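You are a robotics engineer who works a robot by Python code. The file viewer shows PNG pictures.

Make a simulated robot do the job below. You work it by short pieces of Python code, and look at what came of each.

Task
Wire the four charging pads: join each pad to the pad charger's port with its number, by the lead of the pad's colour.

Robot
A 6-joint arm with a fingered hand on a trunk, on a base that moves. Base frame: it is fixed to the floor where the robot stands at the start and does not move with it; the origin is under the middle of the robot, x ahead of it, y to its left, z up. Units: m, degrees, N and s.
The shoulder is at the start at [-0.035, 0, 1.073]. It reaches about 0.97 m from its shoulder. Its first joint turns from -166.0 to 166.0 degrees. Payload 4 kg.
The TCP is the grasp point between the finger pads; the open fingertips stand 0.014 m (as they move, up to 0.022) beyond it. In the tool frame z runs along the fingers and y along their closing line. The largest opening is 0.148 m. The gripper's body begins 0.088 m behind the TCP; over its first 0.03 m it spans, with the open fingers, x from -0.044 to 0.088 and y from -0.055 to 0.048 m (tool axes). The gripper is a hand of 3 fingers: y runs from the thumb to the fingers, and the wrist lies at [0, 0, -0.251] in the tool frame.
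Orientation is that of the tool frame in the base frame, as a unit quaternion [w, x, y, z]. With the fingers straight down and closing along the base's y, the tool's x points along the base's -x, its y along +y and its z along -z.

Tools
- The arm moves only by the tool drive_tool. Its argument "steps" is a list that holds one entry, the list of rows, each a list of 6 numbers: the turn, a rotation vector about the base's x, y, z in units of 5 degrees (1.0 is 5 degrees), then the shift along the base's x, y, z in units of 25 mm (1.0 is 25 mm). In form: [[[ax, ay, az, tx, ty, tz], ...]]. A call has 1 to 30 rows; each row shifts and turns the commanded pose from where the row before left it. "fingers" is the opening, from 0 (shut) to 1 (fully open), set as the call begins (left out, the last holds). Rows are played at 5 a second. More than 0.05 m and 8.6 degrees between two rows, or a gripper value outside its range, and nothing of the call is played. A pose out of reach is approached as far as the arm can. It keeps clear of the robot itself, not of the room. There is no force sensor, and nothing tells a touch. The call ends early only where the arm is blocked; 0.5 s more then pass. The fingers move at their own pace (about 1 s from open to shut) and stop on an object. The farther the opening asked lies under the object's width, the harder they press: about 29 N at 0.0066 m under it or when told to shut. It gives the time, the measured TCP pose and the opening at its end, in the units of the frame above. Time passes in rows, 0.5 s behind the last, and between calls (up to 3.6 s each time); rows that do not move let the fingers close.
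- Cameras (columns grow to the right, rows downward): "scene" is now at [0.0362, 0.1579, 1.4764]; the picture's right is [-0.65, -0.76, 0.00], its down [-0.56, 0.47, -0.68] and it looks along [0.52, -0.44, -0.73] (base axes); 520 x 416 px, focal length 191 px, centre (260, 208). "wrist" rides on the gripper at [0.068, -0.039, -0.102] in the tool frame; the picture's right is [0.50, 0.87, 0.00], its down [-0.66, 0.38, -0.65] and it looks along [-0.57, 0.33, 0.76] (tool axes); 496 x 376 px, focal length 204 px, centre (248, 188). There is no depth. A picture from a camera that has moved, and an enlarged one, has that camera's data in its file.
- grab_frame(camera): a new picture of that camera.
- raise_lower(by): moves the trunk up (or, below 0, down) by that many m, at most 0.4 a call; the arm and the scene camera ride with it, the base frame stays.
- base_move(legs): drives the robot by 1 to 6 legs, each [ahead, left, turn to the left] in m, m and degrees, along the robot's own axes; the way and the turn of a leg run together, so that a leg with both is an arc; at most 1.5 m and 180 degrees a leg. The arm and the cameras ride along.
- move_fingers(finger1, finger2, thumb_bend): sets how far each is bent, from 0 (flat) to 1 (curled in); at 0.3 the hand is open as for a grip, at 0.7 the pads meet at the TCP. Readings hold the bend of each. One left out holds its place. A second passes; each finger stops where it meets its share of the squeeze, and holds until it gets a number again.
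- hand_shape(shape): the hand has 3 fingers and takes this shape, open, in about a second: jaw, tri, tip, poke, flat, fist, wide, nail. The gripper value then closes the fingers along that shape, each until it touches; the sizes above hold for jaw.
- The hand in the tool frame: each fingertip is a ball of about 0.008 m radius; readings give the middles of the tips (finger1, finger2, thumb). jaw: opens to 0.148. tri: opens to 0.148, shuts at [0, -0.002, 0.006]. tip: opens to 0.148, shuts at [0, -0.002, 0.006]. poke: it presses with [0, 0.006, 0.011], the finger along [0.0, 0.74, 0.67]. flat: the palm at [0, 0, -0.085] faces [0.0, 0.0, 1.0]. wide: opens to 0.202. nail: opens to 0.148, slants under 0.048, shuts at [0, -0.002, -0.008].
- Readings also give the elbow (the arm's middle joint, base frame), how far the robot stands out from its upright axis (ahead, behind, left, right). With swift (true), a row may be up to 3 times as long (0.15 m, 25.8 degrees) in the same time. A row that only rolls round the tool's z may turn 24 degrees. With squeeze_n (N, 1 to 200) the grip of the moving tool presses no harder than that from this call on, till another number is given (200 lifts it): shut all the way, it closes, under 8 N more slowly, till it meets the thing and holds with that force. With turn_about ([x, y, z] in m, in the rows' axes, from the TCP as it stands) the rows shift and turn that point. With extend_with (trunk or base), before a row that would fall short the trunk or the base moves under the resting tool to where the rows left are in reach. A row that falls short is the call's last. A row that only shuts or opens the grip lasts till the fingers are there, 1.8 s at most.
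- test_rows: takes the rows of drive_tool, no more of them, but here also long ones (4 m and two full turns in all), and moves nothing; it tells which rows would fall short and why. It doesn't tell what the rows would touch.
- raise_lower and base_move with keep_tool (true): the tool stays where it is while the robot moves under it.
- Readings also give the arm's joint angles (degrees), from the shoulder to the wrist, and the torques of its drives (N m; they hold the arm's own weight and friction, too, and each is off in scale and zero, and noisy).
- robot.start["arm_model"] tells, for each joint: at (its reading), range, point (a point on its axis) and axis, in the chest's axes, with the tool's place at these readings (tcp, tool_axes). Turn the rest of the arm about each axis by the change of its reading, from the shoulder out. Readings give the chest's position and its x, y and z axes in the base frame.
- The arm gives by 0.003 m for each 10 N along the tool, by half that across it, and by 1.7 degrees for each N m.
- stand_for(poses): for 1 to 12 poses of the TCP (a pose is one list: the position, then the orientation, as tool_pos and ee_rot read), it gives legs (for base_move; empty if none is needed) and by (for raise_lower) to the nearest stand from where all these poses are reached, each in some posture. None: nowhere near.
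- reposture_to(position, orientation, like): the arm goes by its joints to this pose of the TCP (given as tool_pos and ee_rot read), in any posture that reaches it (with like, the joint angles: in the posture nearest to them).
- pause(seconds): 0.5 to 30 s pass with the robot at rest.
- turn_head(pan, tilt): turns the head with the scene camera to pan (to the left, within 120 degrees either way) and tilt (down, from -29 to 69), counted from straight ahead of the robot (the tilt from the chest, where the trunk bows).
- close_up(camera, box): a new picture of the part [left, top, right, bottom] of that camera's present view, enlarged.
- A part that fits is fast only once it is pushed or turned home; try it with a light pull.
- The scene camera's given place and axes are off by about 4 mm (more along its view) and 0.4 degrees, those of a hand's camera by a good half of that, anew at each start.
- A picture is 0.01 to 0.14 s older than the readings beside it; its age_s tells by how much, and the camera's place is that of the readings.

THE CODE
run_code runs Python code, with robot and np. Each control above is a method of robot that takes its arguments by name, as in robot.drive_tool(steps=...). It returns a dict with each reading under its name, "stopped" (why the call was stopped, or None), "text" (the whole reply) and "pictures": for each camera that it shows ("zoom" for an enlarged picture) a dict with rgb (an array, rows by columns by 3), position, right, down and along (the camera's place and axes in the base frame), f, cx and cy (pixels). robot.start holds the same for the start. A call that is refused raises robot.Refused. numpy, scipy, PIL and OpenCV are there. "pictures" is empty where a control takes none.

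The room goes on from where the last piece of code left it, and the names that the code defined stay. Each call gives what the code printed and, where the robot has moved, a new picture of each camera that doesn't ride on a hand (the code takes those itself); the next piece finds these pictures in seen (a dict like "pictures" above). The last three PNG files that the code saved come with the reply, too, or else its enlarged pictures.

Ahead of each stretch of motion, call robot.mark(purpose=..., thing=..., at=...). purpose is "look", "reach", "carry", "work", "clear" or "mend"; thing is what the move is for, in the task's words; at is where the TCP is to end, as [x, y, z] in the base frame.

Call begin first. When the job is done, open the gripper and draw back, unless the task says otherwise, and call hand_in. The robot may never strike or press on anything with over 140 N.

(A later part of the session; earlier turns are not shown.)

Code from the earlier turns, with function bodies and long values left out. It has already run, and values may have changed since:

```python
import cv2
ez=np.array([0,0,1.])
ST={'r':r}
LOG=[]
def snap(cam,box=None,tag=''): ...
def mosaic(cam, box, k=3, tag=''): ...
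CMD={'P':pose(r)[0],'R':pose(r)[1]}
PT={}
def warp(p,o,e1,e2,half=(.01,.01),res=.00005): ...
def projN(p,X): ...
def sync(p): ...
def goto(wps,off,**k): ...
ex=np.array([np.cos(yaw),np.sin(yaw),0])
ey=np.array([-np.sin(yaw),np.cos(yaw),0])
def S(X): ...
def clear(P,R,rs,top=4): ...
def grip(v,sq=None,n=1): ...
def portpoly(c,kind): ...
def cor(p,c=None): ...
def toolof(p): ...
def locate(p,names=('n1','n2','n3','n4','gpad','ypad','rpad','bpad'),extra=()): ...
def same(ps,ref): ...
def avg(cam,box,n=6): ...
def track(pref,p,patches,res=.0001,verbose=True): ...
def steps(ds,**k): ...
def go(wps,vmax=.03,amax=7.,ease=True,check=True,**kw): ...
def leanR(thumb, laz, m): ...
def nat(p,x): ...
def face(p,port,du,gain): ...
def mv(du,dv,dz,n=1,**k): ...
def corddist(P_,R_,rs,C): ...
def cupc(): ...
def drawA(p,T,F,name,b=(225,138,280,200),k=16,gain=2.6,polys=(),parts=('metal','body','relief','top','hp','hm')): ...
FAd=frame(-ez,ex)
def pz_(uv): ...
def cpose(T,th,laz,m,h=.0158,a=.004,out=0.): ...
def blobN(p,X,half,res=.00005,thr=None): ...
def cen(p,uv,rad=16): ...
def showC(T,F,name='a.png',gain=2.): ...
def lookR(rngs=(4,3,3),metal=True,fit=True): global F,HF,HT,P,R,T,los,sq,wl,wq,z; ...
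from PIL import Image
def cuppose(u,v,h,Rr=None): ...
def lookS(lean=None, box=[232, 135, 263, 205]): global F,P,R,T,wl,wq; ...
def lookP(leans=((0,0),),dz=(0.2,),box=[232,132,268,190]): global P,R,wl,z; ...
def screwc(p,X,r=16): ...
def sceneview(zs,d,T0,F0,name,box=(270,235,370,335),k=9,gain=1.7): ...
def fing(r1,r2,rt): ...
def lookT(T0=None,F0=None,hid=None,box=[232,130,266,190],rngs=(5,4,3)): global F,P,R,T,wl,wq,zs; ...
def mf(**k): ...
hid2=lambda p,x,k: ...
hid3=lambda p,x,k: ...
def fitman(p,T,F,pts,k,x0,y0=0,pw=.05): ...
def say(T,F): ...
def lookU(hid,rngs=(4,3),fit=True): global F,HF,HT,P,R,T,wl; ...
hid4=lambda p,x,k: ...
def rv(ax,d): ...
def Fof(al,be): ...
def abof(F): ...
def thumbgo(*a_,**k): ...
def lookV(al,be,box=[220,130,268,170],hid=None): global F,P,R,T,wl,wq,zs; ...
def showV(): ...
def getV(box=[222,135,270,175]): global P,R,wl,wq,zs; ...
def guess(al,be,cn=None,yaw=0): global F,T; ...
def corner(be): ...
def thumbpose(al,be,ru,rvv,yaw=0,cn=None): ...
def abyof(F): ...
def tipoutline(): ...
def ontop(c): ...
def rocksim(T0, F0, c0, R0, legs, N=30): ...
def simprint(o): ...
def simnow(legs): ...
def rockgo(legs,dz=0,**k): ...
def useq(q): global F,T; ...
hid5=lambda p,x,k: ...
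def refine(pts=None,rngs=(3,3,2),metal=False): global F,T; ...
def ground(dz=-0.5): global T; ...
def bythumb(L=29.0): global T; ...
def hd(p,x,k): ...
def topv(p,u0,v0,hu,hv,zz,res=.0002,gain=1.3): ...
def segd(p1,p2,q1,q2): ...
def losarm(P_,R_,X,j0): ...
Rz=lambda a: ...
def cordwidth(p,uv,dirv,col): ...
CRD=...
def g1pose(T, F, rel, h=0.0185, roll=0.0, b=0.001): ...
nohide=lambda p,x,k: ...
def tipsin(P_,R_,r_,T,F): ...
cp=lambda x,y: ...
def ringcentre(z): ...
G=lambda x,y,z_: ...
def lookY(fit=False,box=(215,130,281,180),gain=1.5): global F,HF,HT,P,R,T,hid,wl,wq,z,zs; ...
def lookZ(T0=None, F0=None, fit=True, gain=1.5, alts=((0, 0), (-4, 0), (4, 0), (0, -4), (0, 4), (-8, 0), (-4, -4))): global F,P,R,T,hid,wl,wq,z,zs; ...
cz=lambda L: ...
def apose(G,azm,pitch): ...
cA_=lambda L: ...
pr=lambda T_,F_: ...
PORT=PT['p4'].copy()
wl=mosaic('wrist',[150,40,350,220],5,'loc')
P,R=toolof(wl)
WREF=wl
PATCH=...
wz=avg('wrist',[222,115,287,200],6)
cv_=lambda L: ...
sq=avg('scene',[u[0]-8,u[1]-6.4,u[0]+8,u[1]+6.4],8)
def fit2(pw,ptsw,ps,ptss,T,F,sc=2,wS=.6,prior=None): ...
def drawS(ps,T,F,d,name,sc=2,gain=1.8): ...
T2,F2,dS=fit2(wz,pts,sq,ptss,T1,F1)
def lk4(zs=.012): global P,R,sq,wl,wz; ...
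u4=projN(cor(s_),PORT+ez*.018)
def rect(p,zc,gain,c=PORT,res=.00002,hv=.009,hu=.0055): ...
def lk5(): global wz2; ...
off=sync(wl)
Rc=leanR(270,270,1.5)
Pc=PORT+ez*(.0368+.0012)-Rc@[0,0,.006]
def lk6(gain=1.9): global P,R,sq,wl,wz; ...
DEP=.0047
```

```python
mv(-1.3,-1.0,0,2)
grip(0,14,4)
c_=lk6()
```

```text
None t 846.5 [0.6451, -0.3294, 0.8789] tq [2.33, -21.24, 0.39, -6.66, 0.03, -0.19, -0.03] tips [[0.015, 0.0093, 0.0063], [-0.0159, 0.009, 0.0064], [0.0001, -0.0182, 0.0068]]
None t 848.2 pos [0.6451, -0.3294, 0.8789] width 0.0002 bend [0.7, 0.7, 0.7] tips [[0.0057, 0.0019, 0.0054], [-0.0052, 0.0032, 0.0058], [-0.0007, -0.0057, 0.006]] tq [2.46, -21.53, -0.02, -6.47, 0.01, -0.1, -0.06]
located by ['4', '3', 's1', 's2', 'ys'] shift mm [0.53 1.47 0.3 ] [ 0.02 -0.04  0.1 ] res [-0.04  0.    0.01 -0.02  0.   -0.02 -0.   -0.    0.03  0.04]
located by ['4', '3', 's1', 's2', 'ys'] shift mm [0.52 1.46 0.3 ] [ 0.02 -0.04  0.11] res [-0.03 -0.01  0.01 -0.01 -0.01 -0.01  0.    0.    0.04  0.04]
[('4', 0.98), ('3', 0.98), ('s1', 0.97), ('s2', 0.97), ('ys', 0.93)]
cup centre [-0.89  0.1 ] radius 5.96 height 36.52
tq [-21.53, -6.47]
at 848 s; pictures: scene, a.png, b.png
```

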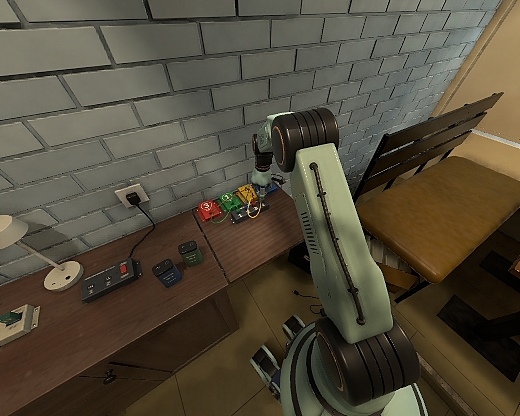

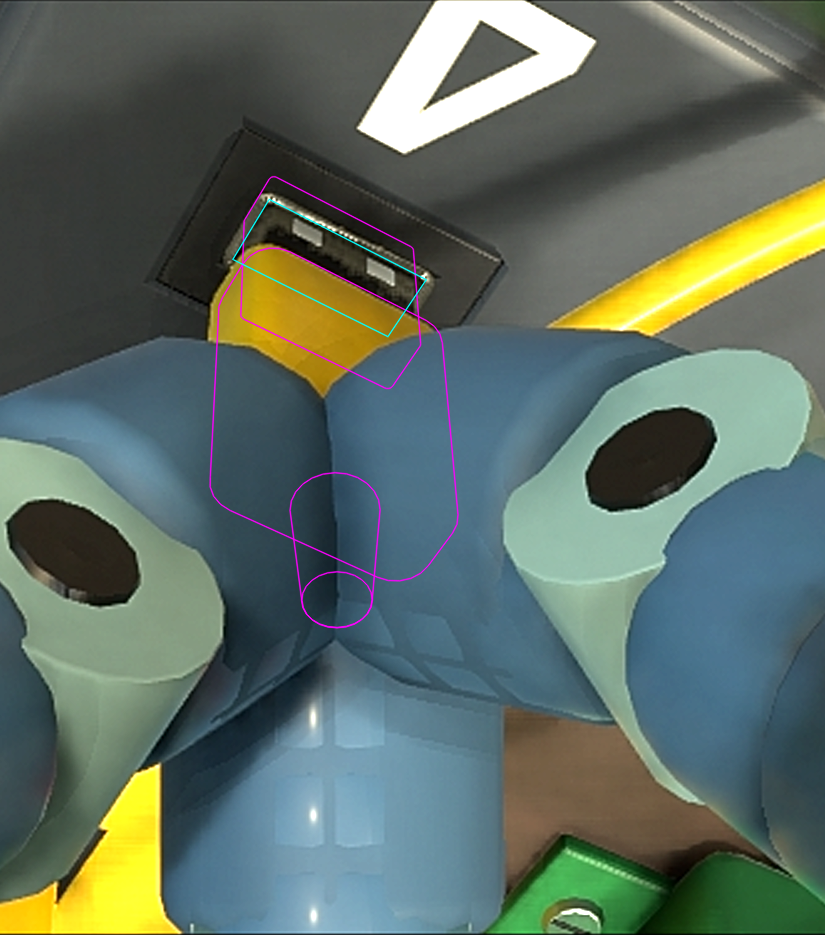

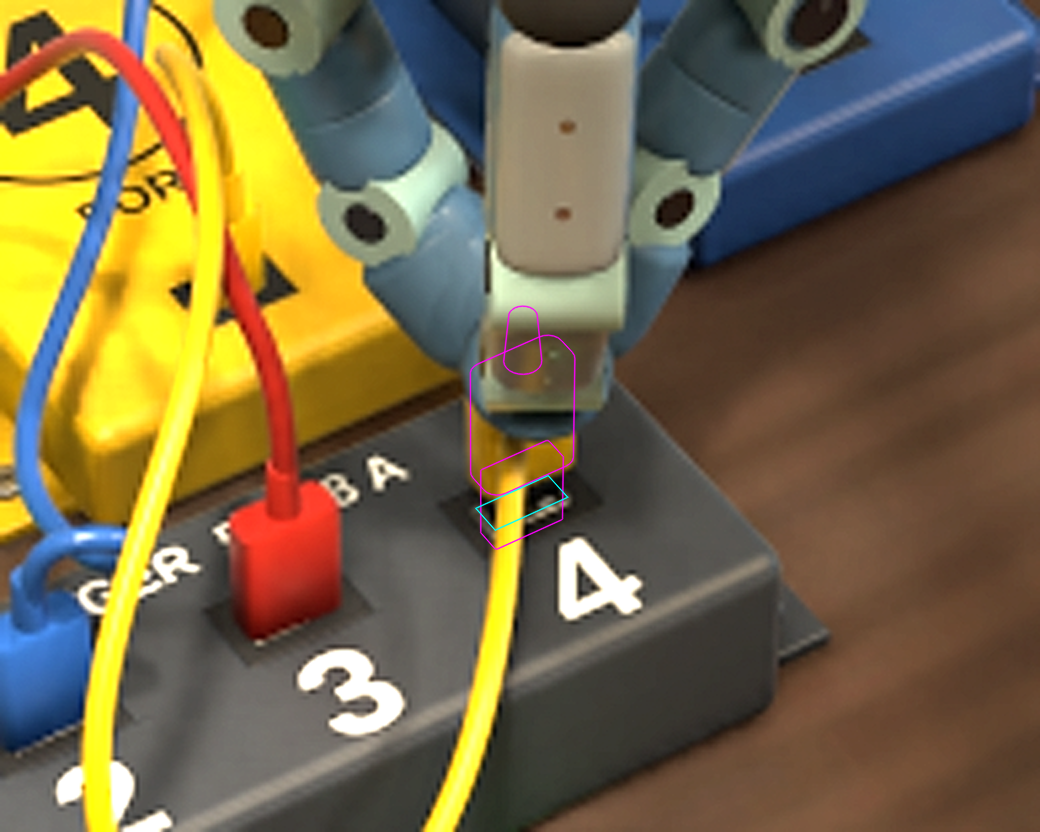

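```python
steps([(ex*.7-ey*.2-ez*.5)*.001,-ez*.0015,-ez*.0015,-ez*.0015])
DEP=.006;c_=lk6()
```

```text
None t 849.2 [0.6458, -0.3289, 0.8772] tq [2.34, -18.19, 0.33, -5.08, -0.05, -0.35, -0.06] tips [[0.0057, 0.0019, 0.0054], [-0.0052, 0.0032, 0.0058], [-0.0007, -0.0057, 0.006]]
located by ['4', '3', 's1', 's2', 'ys'] shift mm [-0.91  1.17  0.72] [ 0.01 -0.02  0.1 ] res [-0.02  0.01  0.01 -0.02 -0.02 -0.01 -0.01 -0.01  0.04  0.04]
located by ['4', '3', 's1', 's2', 'ys'] shift mm [-0.92  1.15  0.7 ] [ 0.02 -0.03  0.11] res [-0.03 -0.01  0.02 -0.01 -0.01 -0.01 -0.01 -0.01  0.03  0.04]
[('4', 0.98), ('3', 0.98), ('s1', 0.97), ('s2', 0.97), ('ys', 0.87)]
cup centre [-0.18 -0.17] radius 5.96 height 34.92
tq [-18.19, -5.08]
at 849 s; pictures: scene, a.png, b.png
```

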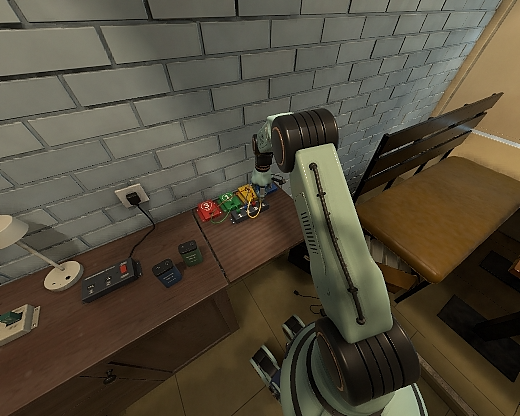

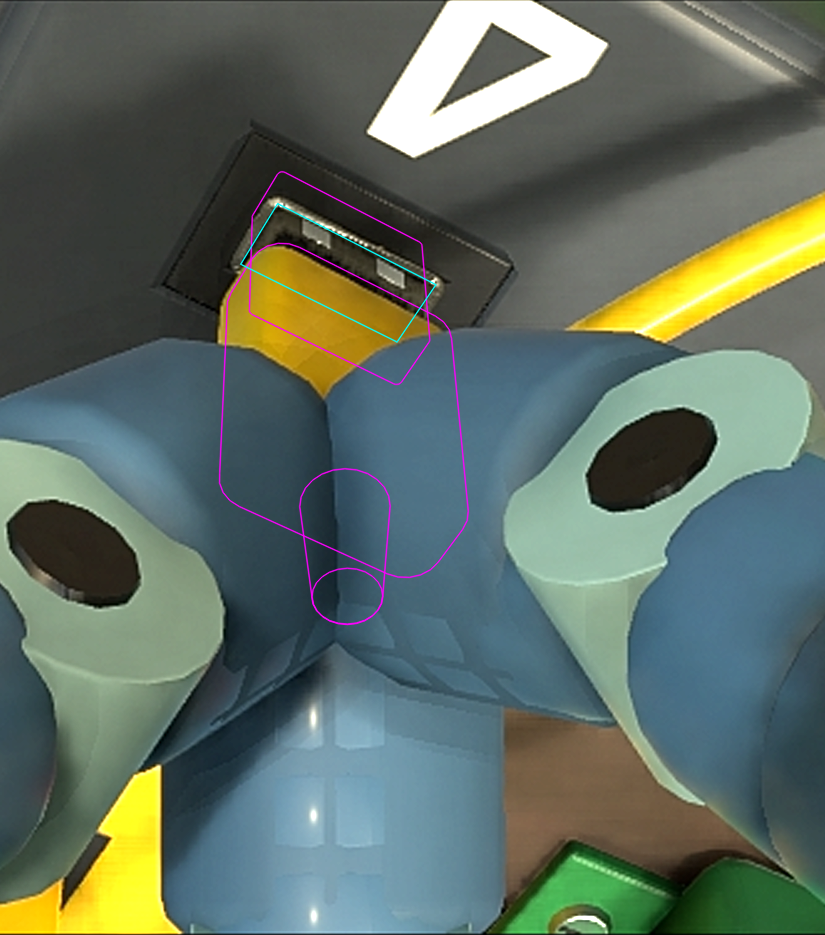

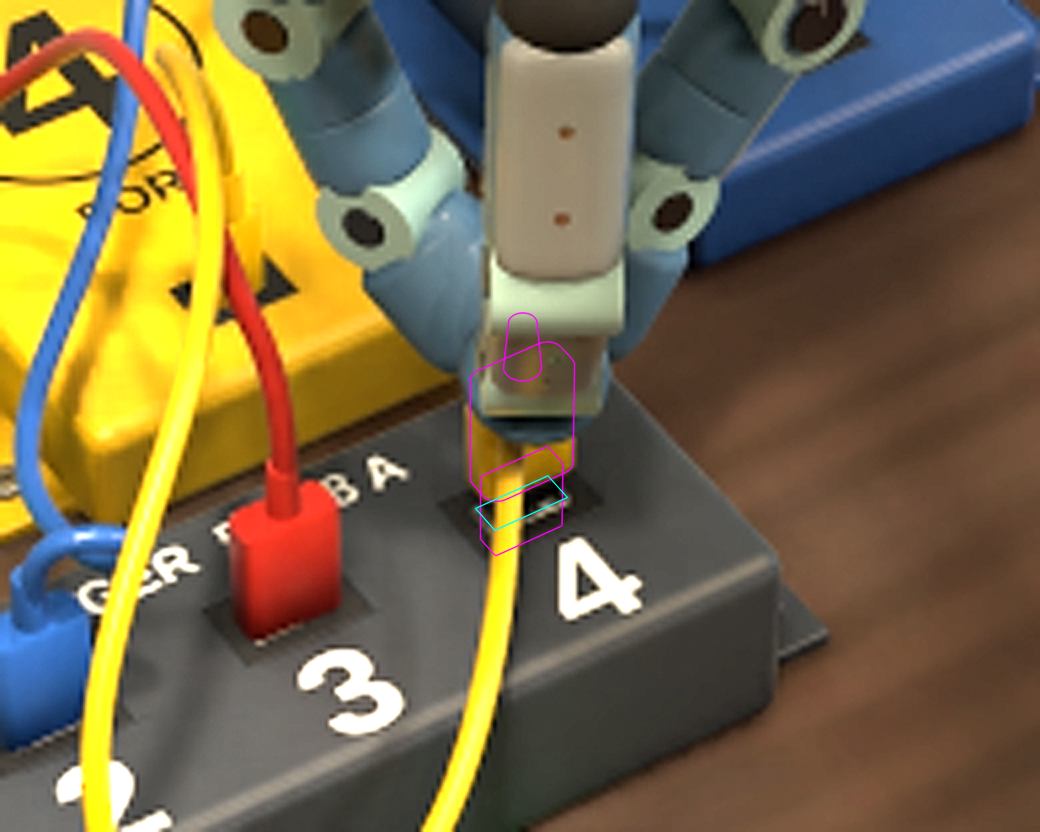

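```python
mv(0,0,-7,5)
DEP=.009;c_=lk6()
```

```text
None t 850.6 [0.646, -0.3298, 0.8719] tq [2.54, -15.05, 0.49, -3.99, -0.27, -0.37, -0.02] tips [[0.0057, 0.0019, 0.0054], [-0.0052, 0.0032, 0.0058], [-0.0007, -0.0057, 0.006]]
located by ['4', '3', 's1', 's2'] shift mm [-0.94 -0.54  0.96] [-0.   -0.01  0.05] res [-0.04 -0.01  0.04 -0.01 -0.02 -0.    0.02  0.02]
located by ['4', '3', 's1', 's2'] shift mm [-0.92 -0.56  0.97] [ 0.   -0.    0.05] res [-0.05 -0.    0.05 -0.01 -0.01 -0.01  0.02  0.02]
[('4', 0.97), ('3', 0.94), ('s1', 0.97), ('s2', 0.97), ('ys', 0.5, 'no')]
cup centre [-0.79  0.19] radius 5.96 height 29.12
tq [-15.05, -3.99]
at 851 s; pictures: scene, a.png, b.png
```

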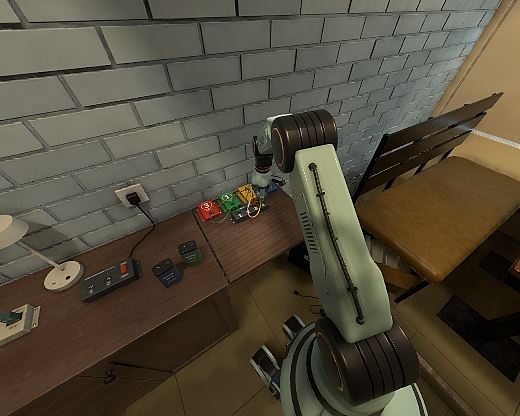

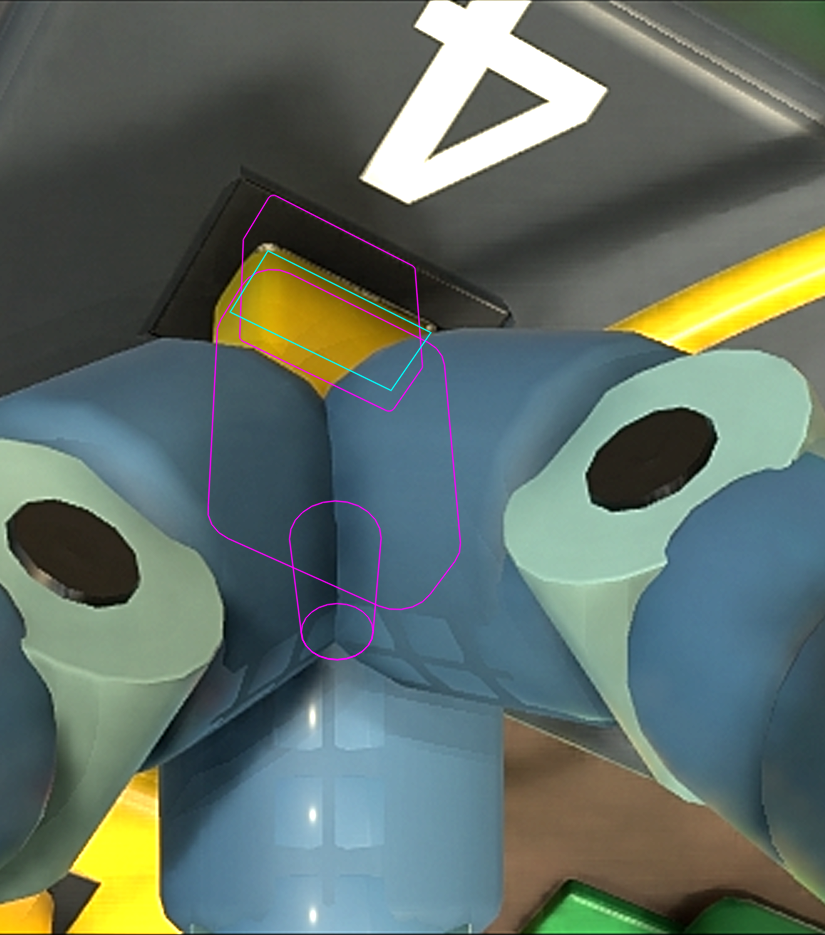

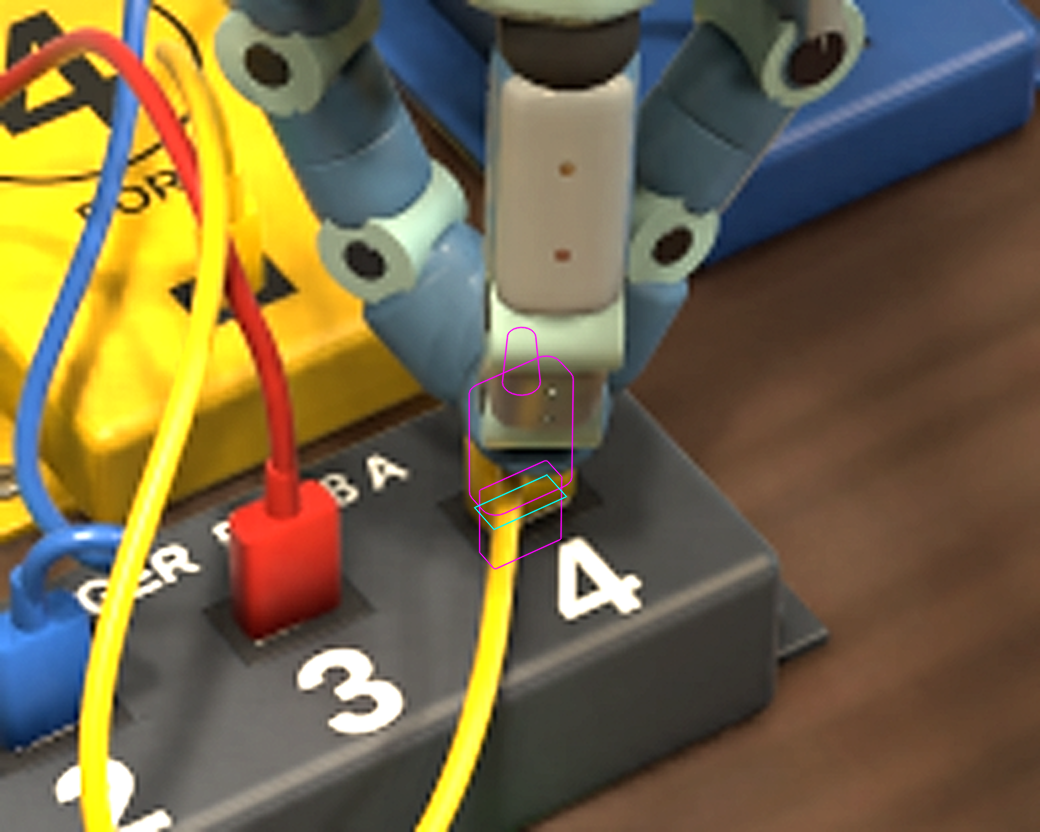

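```python
mv(.5,-.1,-4.5,4)
DEP=.011;c_=lk6()
```

```text
None t 851.7 [0.6446, -0.3291, 0.8702] tq [1.67, -10.48, 0.29, -1.75, -0.16, -0.57, -0.02] tips [[0.0057, 0.0019, 0.0054], [-0.0052, 0.0032, 0.0058], [0.0002, -0.0075, 0.0056]]
located by ['4', '3', 's1', 's2'] shift mm [-0.61  0.08 -0.2 ] [-0.02 -0.02  0.06] res [-0.01 -0.01  0.02 -0.03 -0.01  0.01 -0.    0.03]
located by ['4', '3', 's1', 's2'] shift mm [-0.6   0.06 -0.22] [-0.01 -0.02  0.06] res [-0.02 -0.01  0.03 -0.03 -0.01  0.01  0.01  0.03]
[('4', 0.98), ('3', 0.9), ('s1', 0.97), ('s2', 0.97), ('ys', 0.42, 'no')]
cup centre [-0.58 -0.76] radius 6.54 height 28.2
tq [-10.48, -1.75]
at 852 s; pictures: scene, a.png, b.png
```

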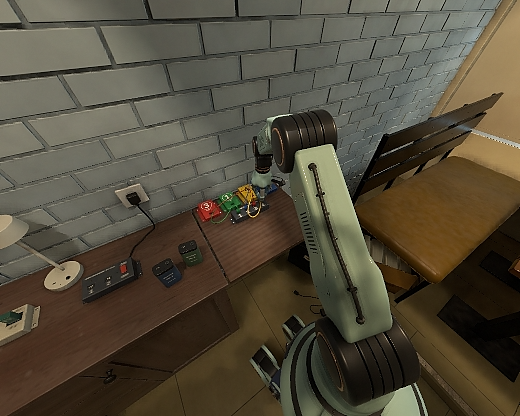

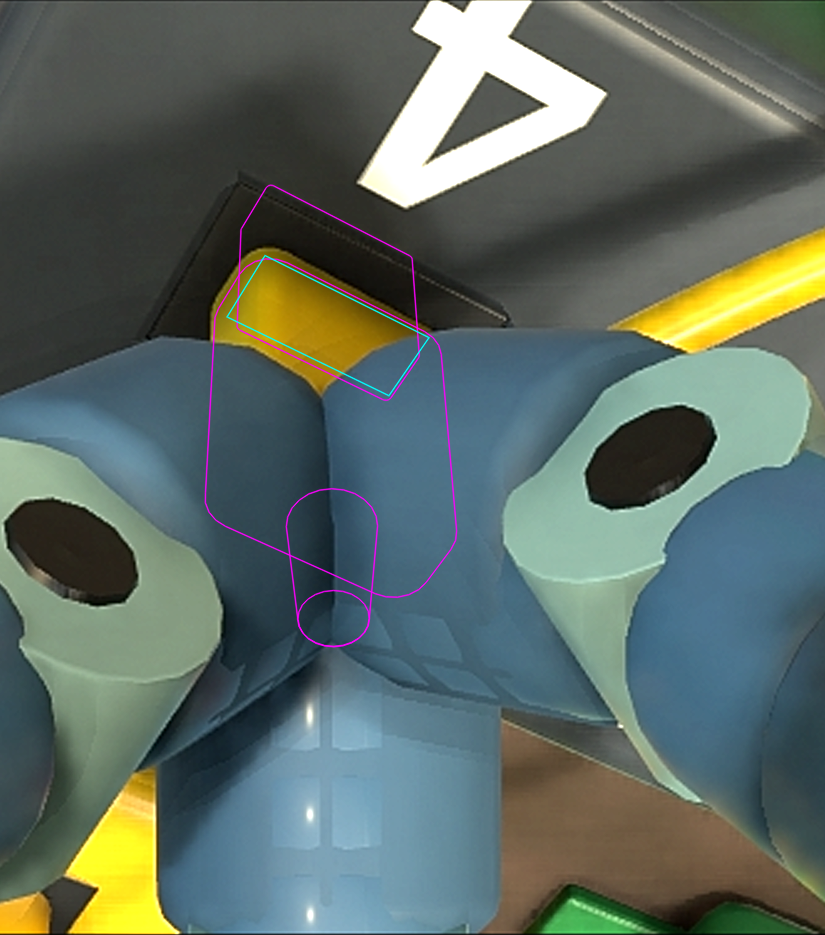

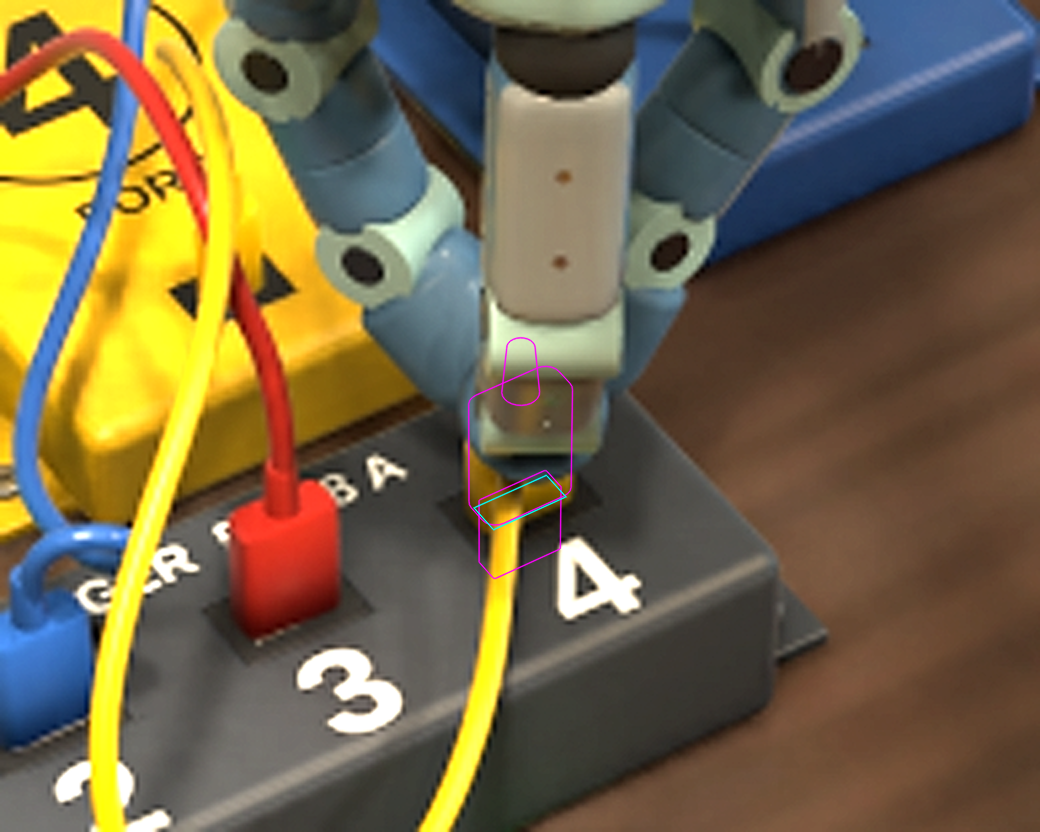

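```python
wzA=wz;mv(.2,.3,-1.6,2)
DEP=.0122;c_=lk6()
def frontv(p,port,gain=2.): 
    im=warp(p,port-ex*.00375+ez*.004,-ey,-ez,(.012,.008),.00004);return np.clip(im*gain,0,255).astype(np.uint8)
Image.fromarray(np.vstack([frontv(wzA,PORT),frontv(wz,PORT)])).save('c.png')
```

```text
None t 852.3 [0.6448, -0.3291, 0.8701] tq [2.18, -9.61, 0.26, -2.02, -0.24, -0.92, 0.01] tips [[0.0057, 0.0019, 0.0054], [-0.0052, 0.0032, 0.0058], [0.0002, -0.0075, 0.0056]]
located by ['4', '3', 's1', 's2'] shift mm [-0.65  0.09 -0.22] [-0.01 -0.02  0.07] res [-0.02 -0.01  0.03 -0.03 -0.01  0.01  0.01  0.03]
located by ['4', '3', 's1', 's2'] shift mm [-0.67  0.11 -0.21] [-0.02 -0.02  0.07] res [-0.01 -0.01  0.02 -0.03 -0.01  0.01  0.    0.03]
[('4', 0.98), ('3', 0.9), ('s1', 0.97), ('s2', 0.96), ('ys', 0.44, 'no')]
cup centre [-0.38 -0.71] radius 6.54 height 28.12
tq [-9.61, -2.02]
at 852 s; pictures: scene, a.png, b.png, c.png
```

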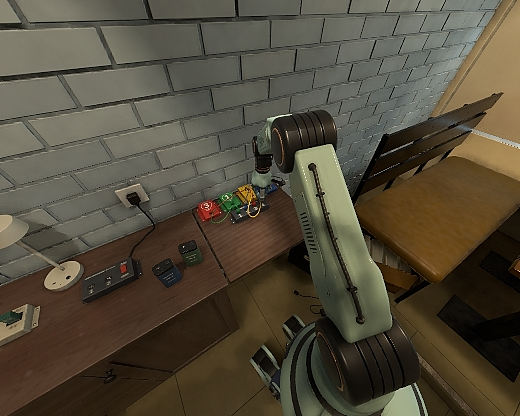

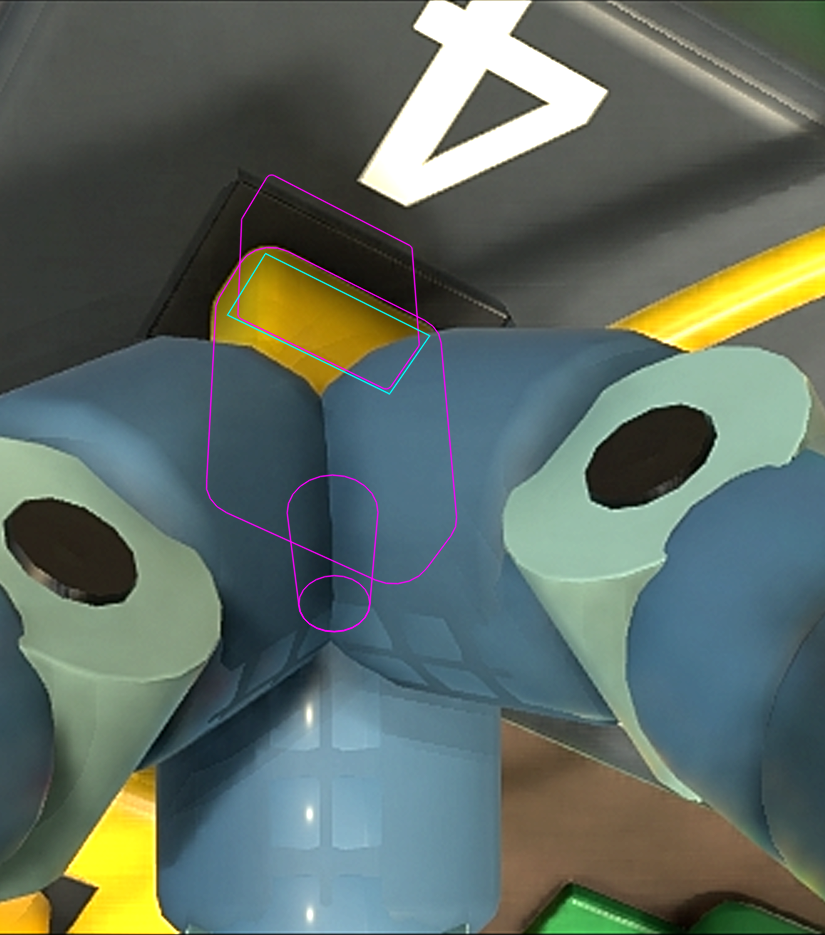

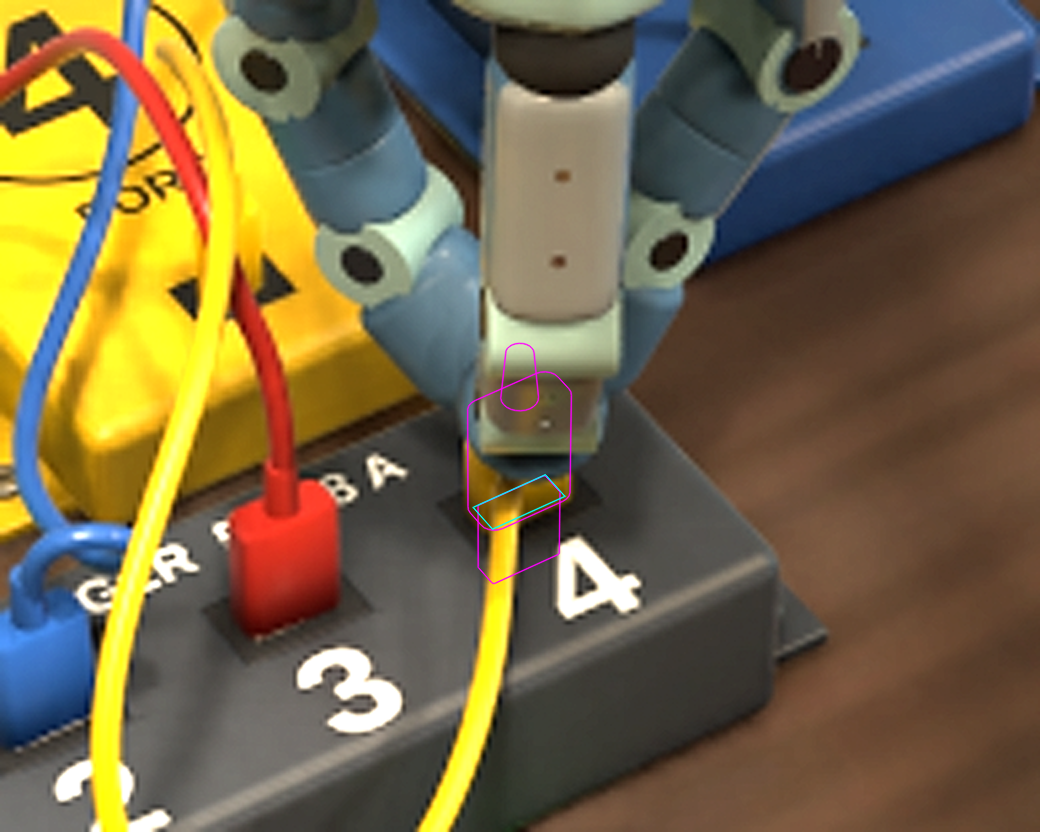

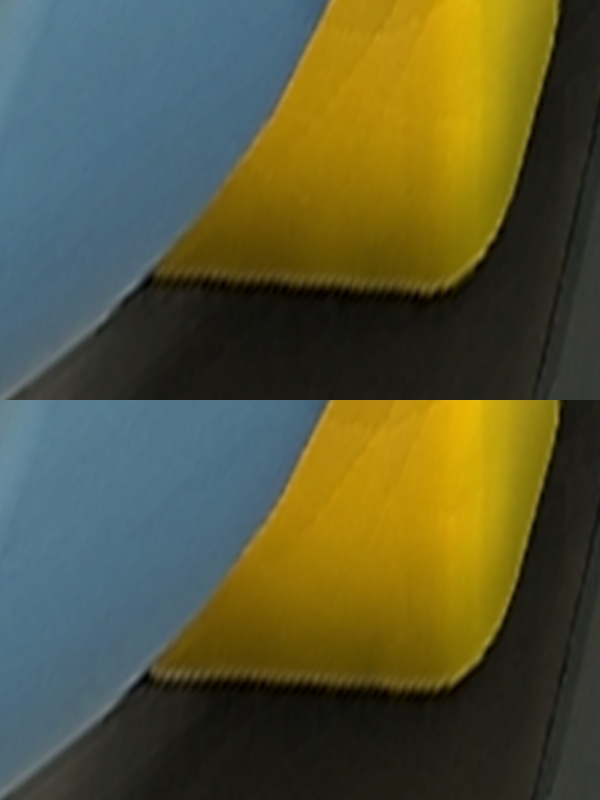

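```python
Pup=CMD['P']+ez*.085
robot.mark(purpose='clear',thing='yellow lead, USB-A plug',at=[float(x) for x in Pup])
mv(0,0,11,3)
go([(CMD['P']+ez*.012,CMD['R']),(Pup,CMD['R'])],vmax=.018,fingers=.17)
for i in range(3): snap('wrist');LOG.pop()
wl=mosaic('wrist',[200,60,400,240],5,'loc');Image.fromarray(np.clip(wl['rgb']*1.5,0,255).astype(np.uint8)).save('c.png')
sm=mosaic('scene',[192,172,284,232],11);Image.fromarray(np.clip(sm['rgb']*1.5,0,255).astype(np.uint8)).save('a.png')
```

```text
None t 853.2 [0.6456, -0.3288, 0.8715] tq [2.09, -21.26, 0.15, -7.0, -0.07, -0.06, 0.04] tips [[0.0057, 0.0019, 0.0054], [-0.0052, 0.0032, 0.0058], [0.0002, -0.0075, 0.0056]]
rows 5 t 854.6 pos [ 0.6462 -0.3276  0.9454] err mm [ 1.  -0.7 -0.7] deg [ 0.25 -0.17 -0.14] j [26.0, 33.7, 0.0, 74.9, 6.5, 63.1, -111.1] tq [2.06, -20.32, 0.44, -7.19, 0.0, -0.06, 0.0] bend [0.63, 0.63, 0.63] tips [[0.0177, 0.0102, 0.0054], [-0.0179, 0.0094, 0.0061], [-0.0003, -0.0201, 0.0064]]
at 855 s; pictures: scene, c.png, a.png
```

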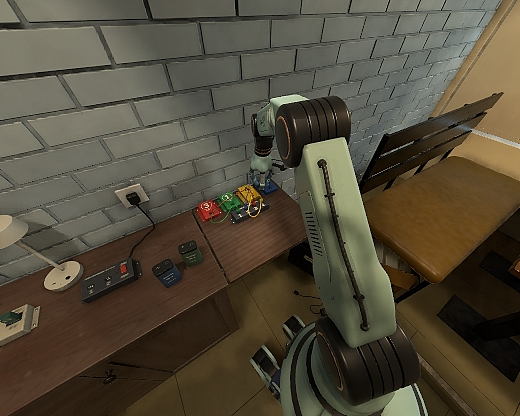

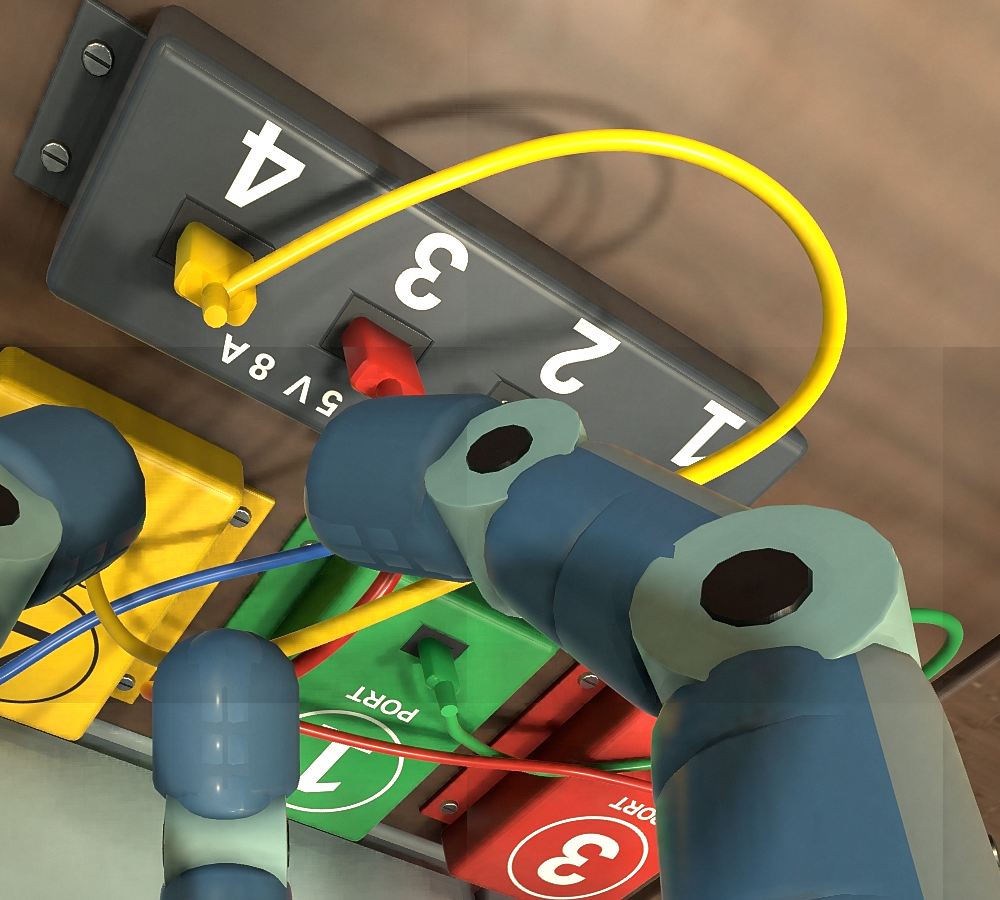

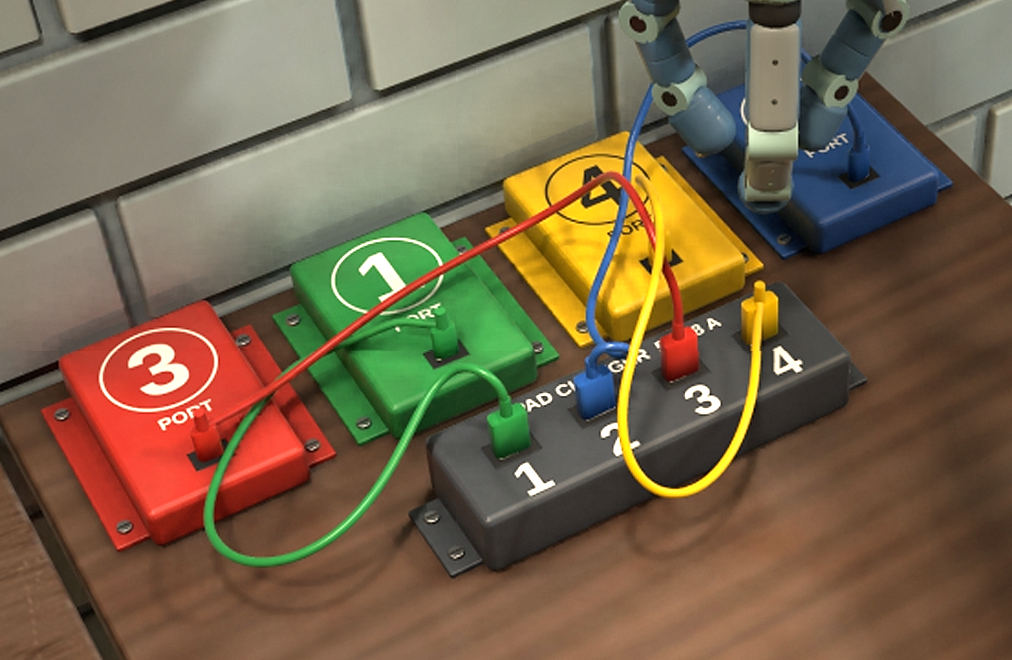

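```python
s_=snap('scene')
def zoomat(X,n=10,h=5.):
    u=projN(cor(s_),X);return avg('scene',[u[0]-h*1.25,u[1]-h,u[0]+h*1.25,u[1]+h],n)
ZA={n:zoomat(PT[n]+ez*.012) for n in('p1','p2','p3','p4')};ZC={n:zoomat(PT[n]+ez*.012) for n in('rpad','gpad','ypad','bpad')}
print([round(p['f']) for p in ZA.values()])
Image.fromarray(np.vstack([np.hstack([face(ZA[n],PT[n],-.00375,1.9) for n in pr_]) for pr_ in(('p1','p2'),('p3','p4'))])).save('a.png')
Image.fromarray(np.vstack([np.hstack([face(ZC[n],PT[n],-.003,1.9) for n in pr_]) for pr_ in(('rpad','gpad'),('ypad','bpad'))])).save('b.png')
```

```text
[3054, 3054, 3054, 3054]
at 855 s; pictures: a.png, b.png
```

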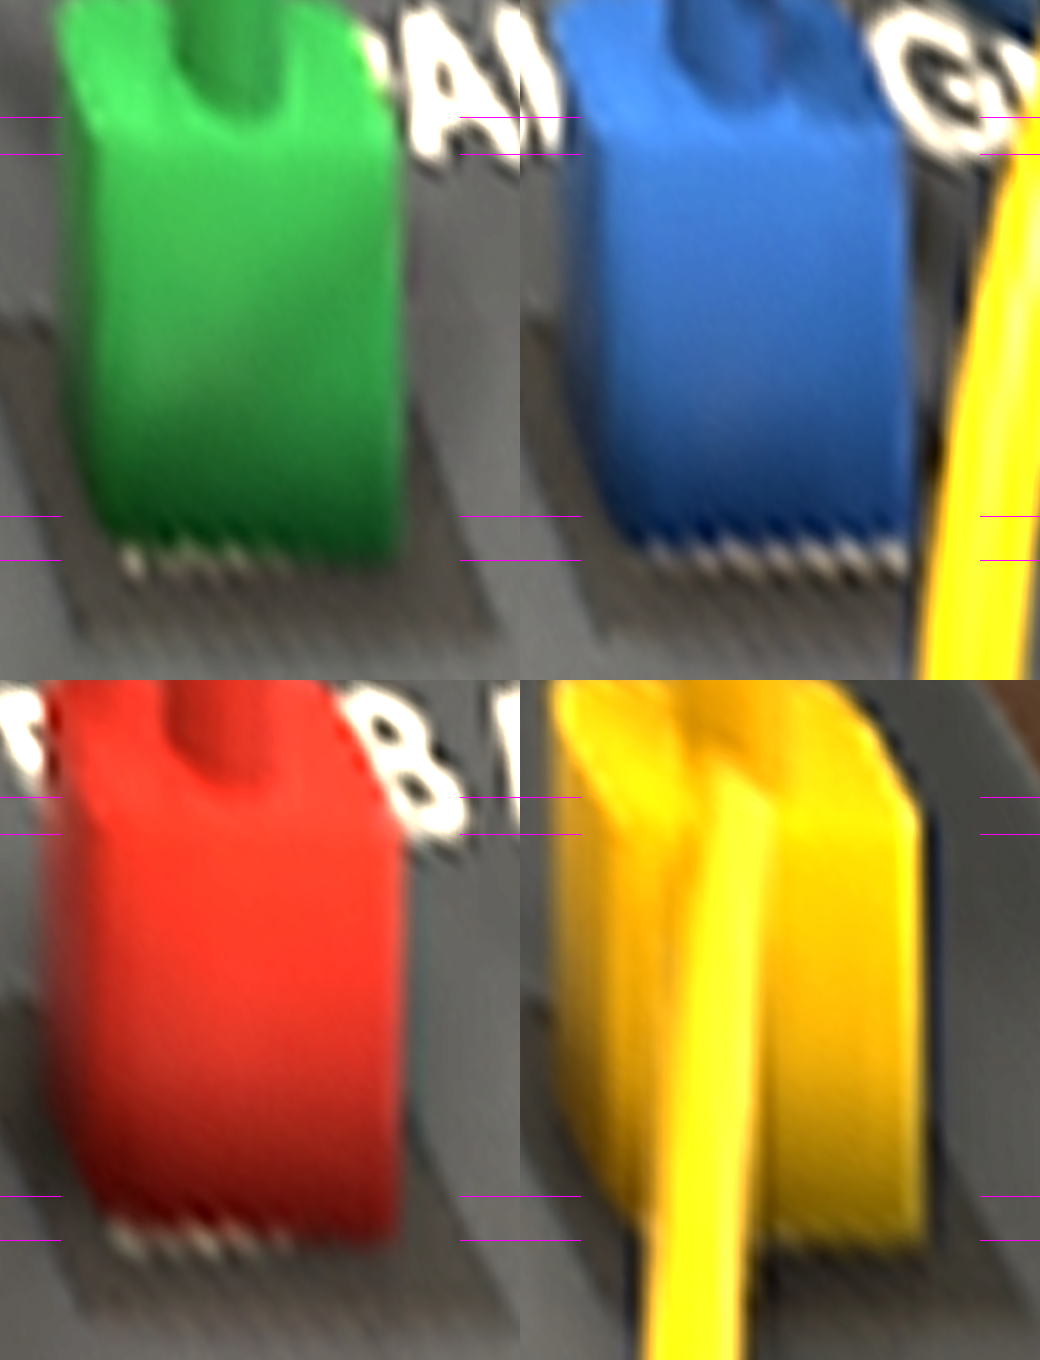

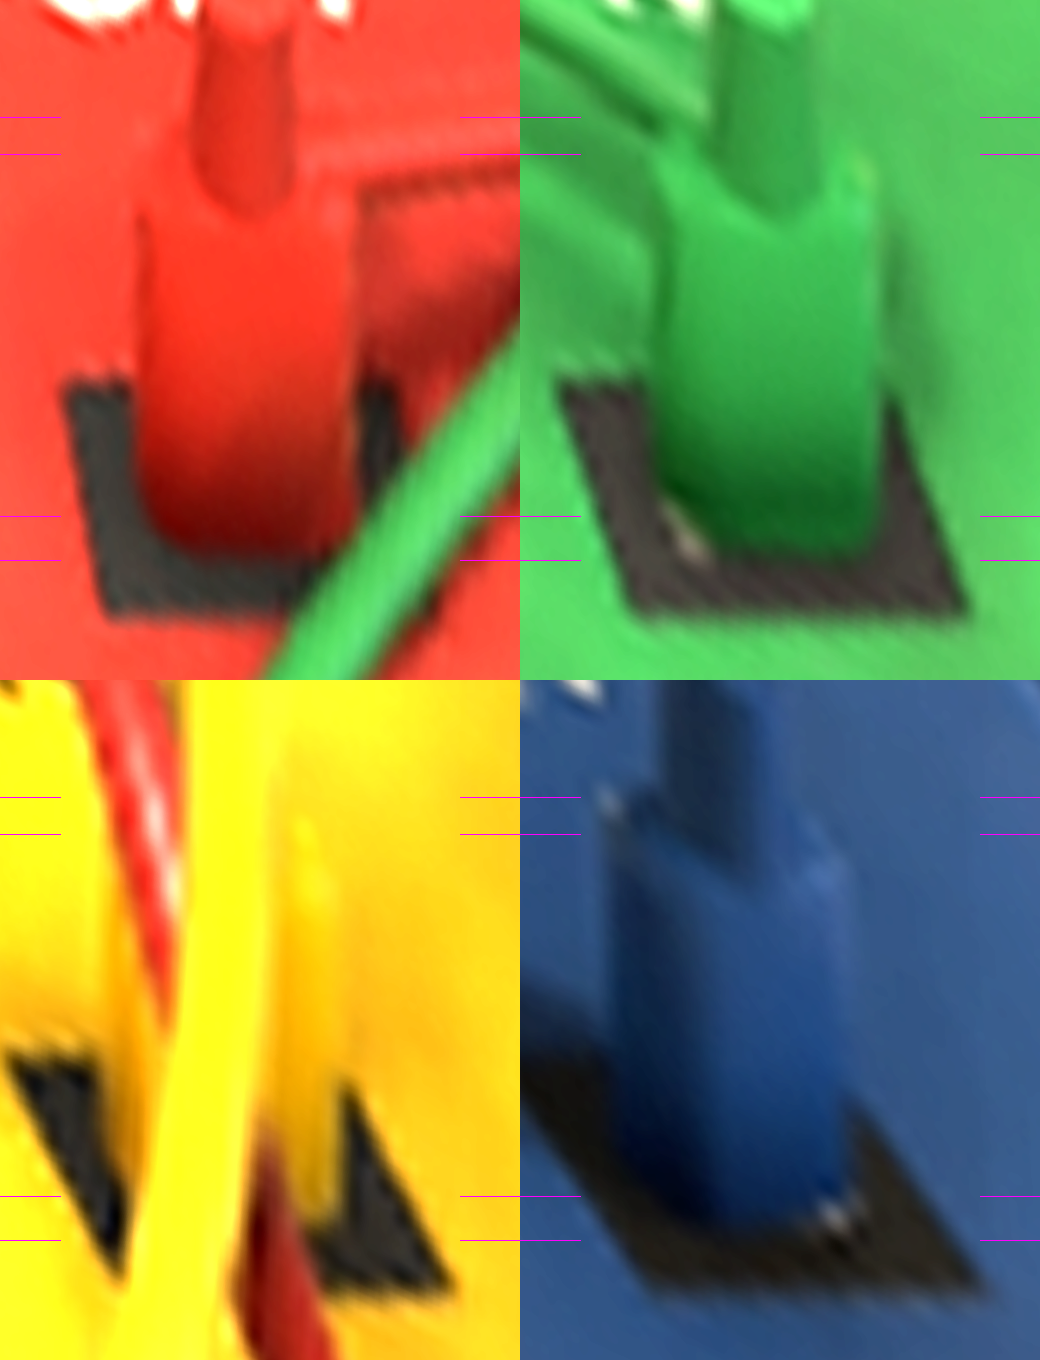

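```python
robot.mark(purpose='clear',thing='pad charger and leads',at=[float(x) for x in CMD['P']+ez*.03+ey*.012])
go([(CMD['P']+ez*.03+ey*.012,CMD['R'])],vmax=.01,fingers=.8)
for i in range(3): snap('wrist');LOG.pop()
wl=mosaic('wrist',[190,50,390,230],5,'loc');Image.fromarray(np.clip(wl['rgb']*1.5,0,255).astype(np.uint8)).save('c.png')
locate(wl,names=('n1','n2','n3','n4'))
def wzoom(X,n=8,h=14.):
    u=nat(wl,projN(cor(wl),X));p=avg('wrist',[u[0]-h*1.32,u[1]-h,u[0]+h*1.32,u[1]+h],n);same([p],wl);return p
WA={n:wzoom(PT[n]+ez*.012) for n in('p1','p2','p3','p4')}
Image.fromarray(np.vstack([np.hstack([cv2.resize(np.clip(WA[n]['rgb']*1.9,0,255).astype(np.uint8),None,fx=1,fy=1) for n in pr_]) for pr_ in(('p1','p2'),('p3','p4'))])).save('a.png')
```

```text
rows 4 t 855.8 pos [ 0.6471 -0.3162  0.9769] err mm [ 0.3 -1.2  0.8] deg [ 0.25 -0.29 -0.15] j [25.1, 31.4, 0.0, 73.7, 6.1, 66.4, -109.7] tq [2.46, -19.95, 0.28, -7.2, 0.11, -0.02, -0.03] bend [0.38, 0.38, 0.39] tips [[0.0578, 0.0333, 0.0066], [-0.0581, 0.0328, 0.0061], [0.0001, -0.0667, 0.0054]]
located by ['n2', 'n3', 'n4'] shift mm [-0.67  0.42  0.35] [-0.    0.01  0.09] res [ 0.02 -0.02  0.03 -0.04 -0.05  0.06]
at 856 s; pictures: scene, c.png, a.png
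```

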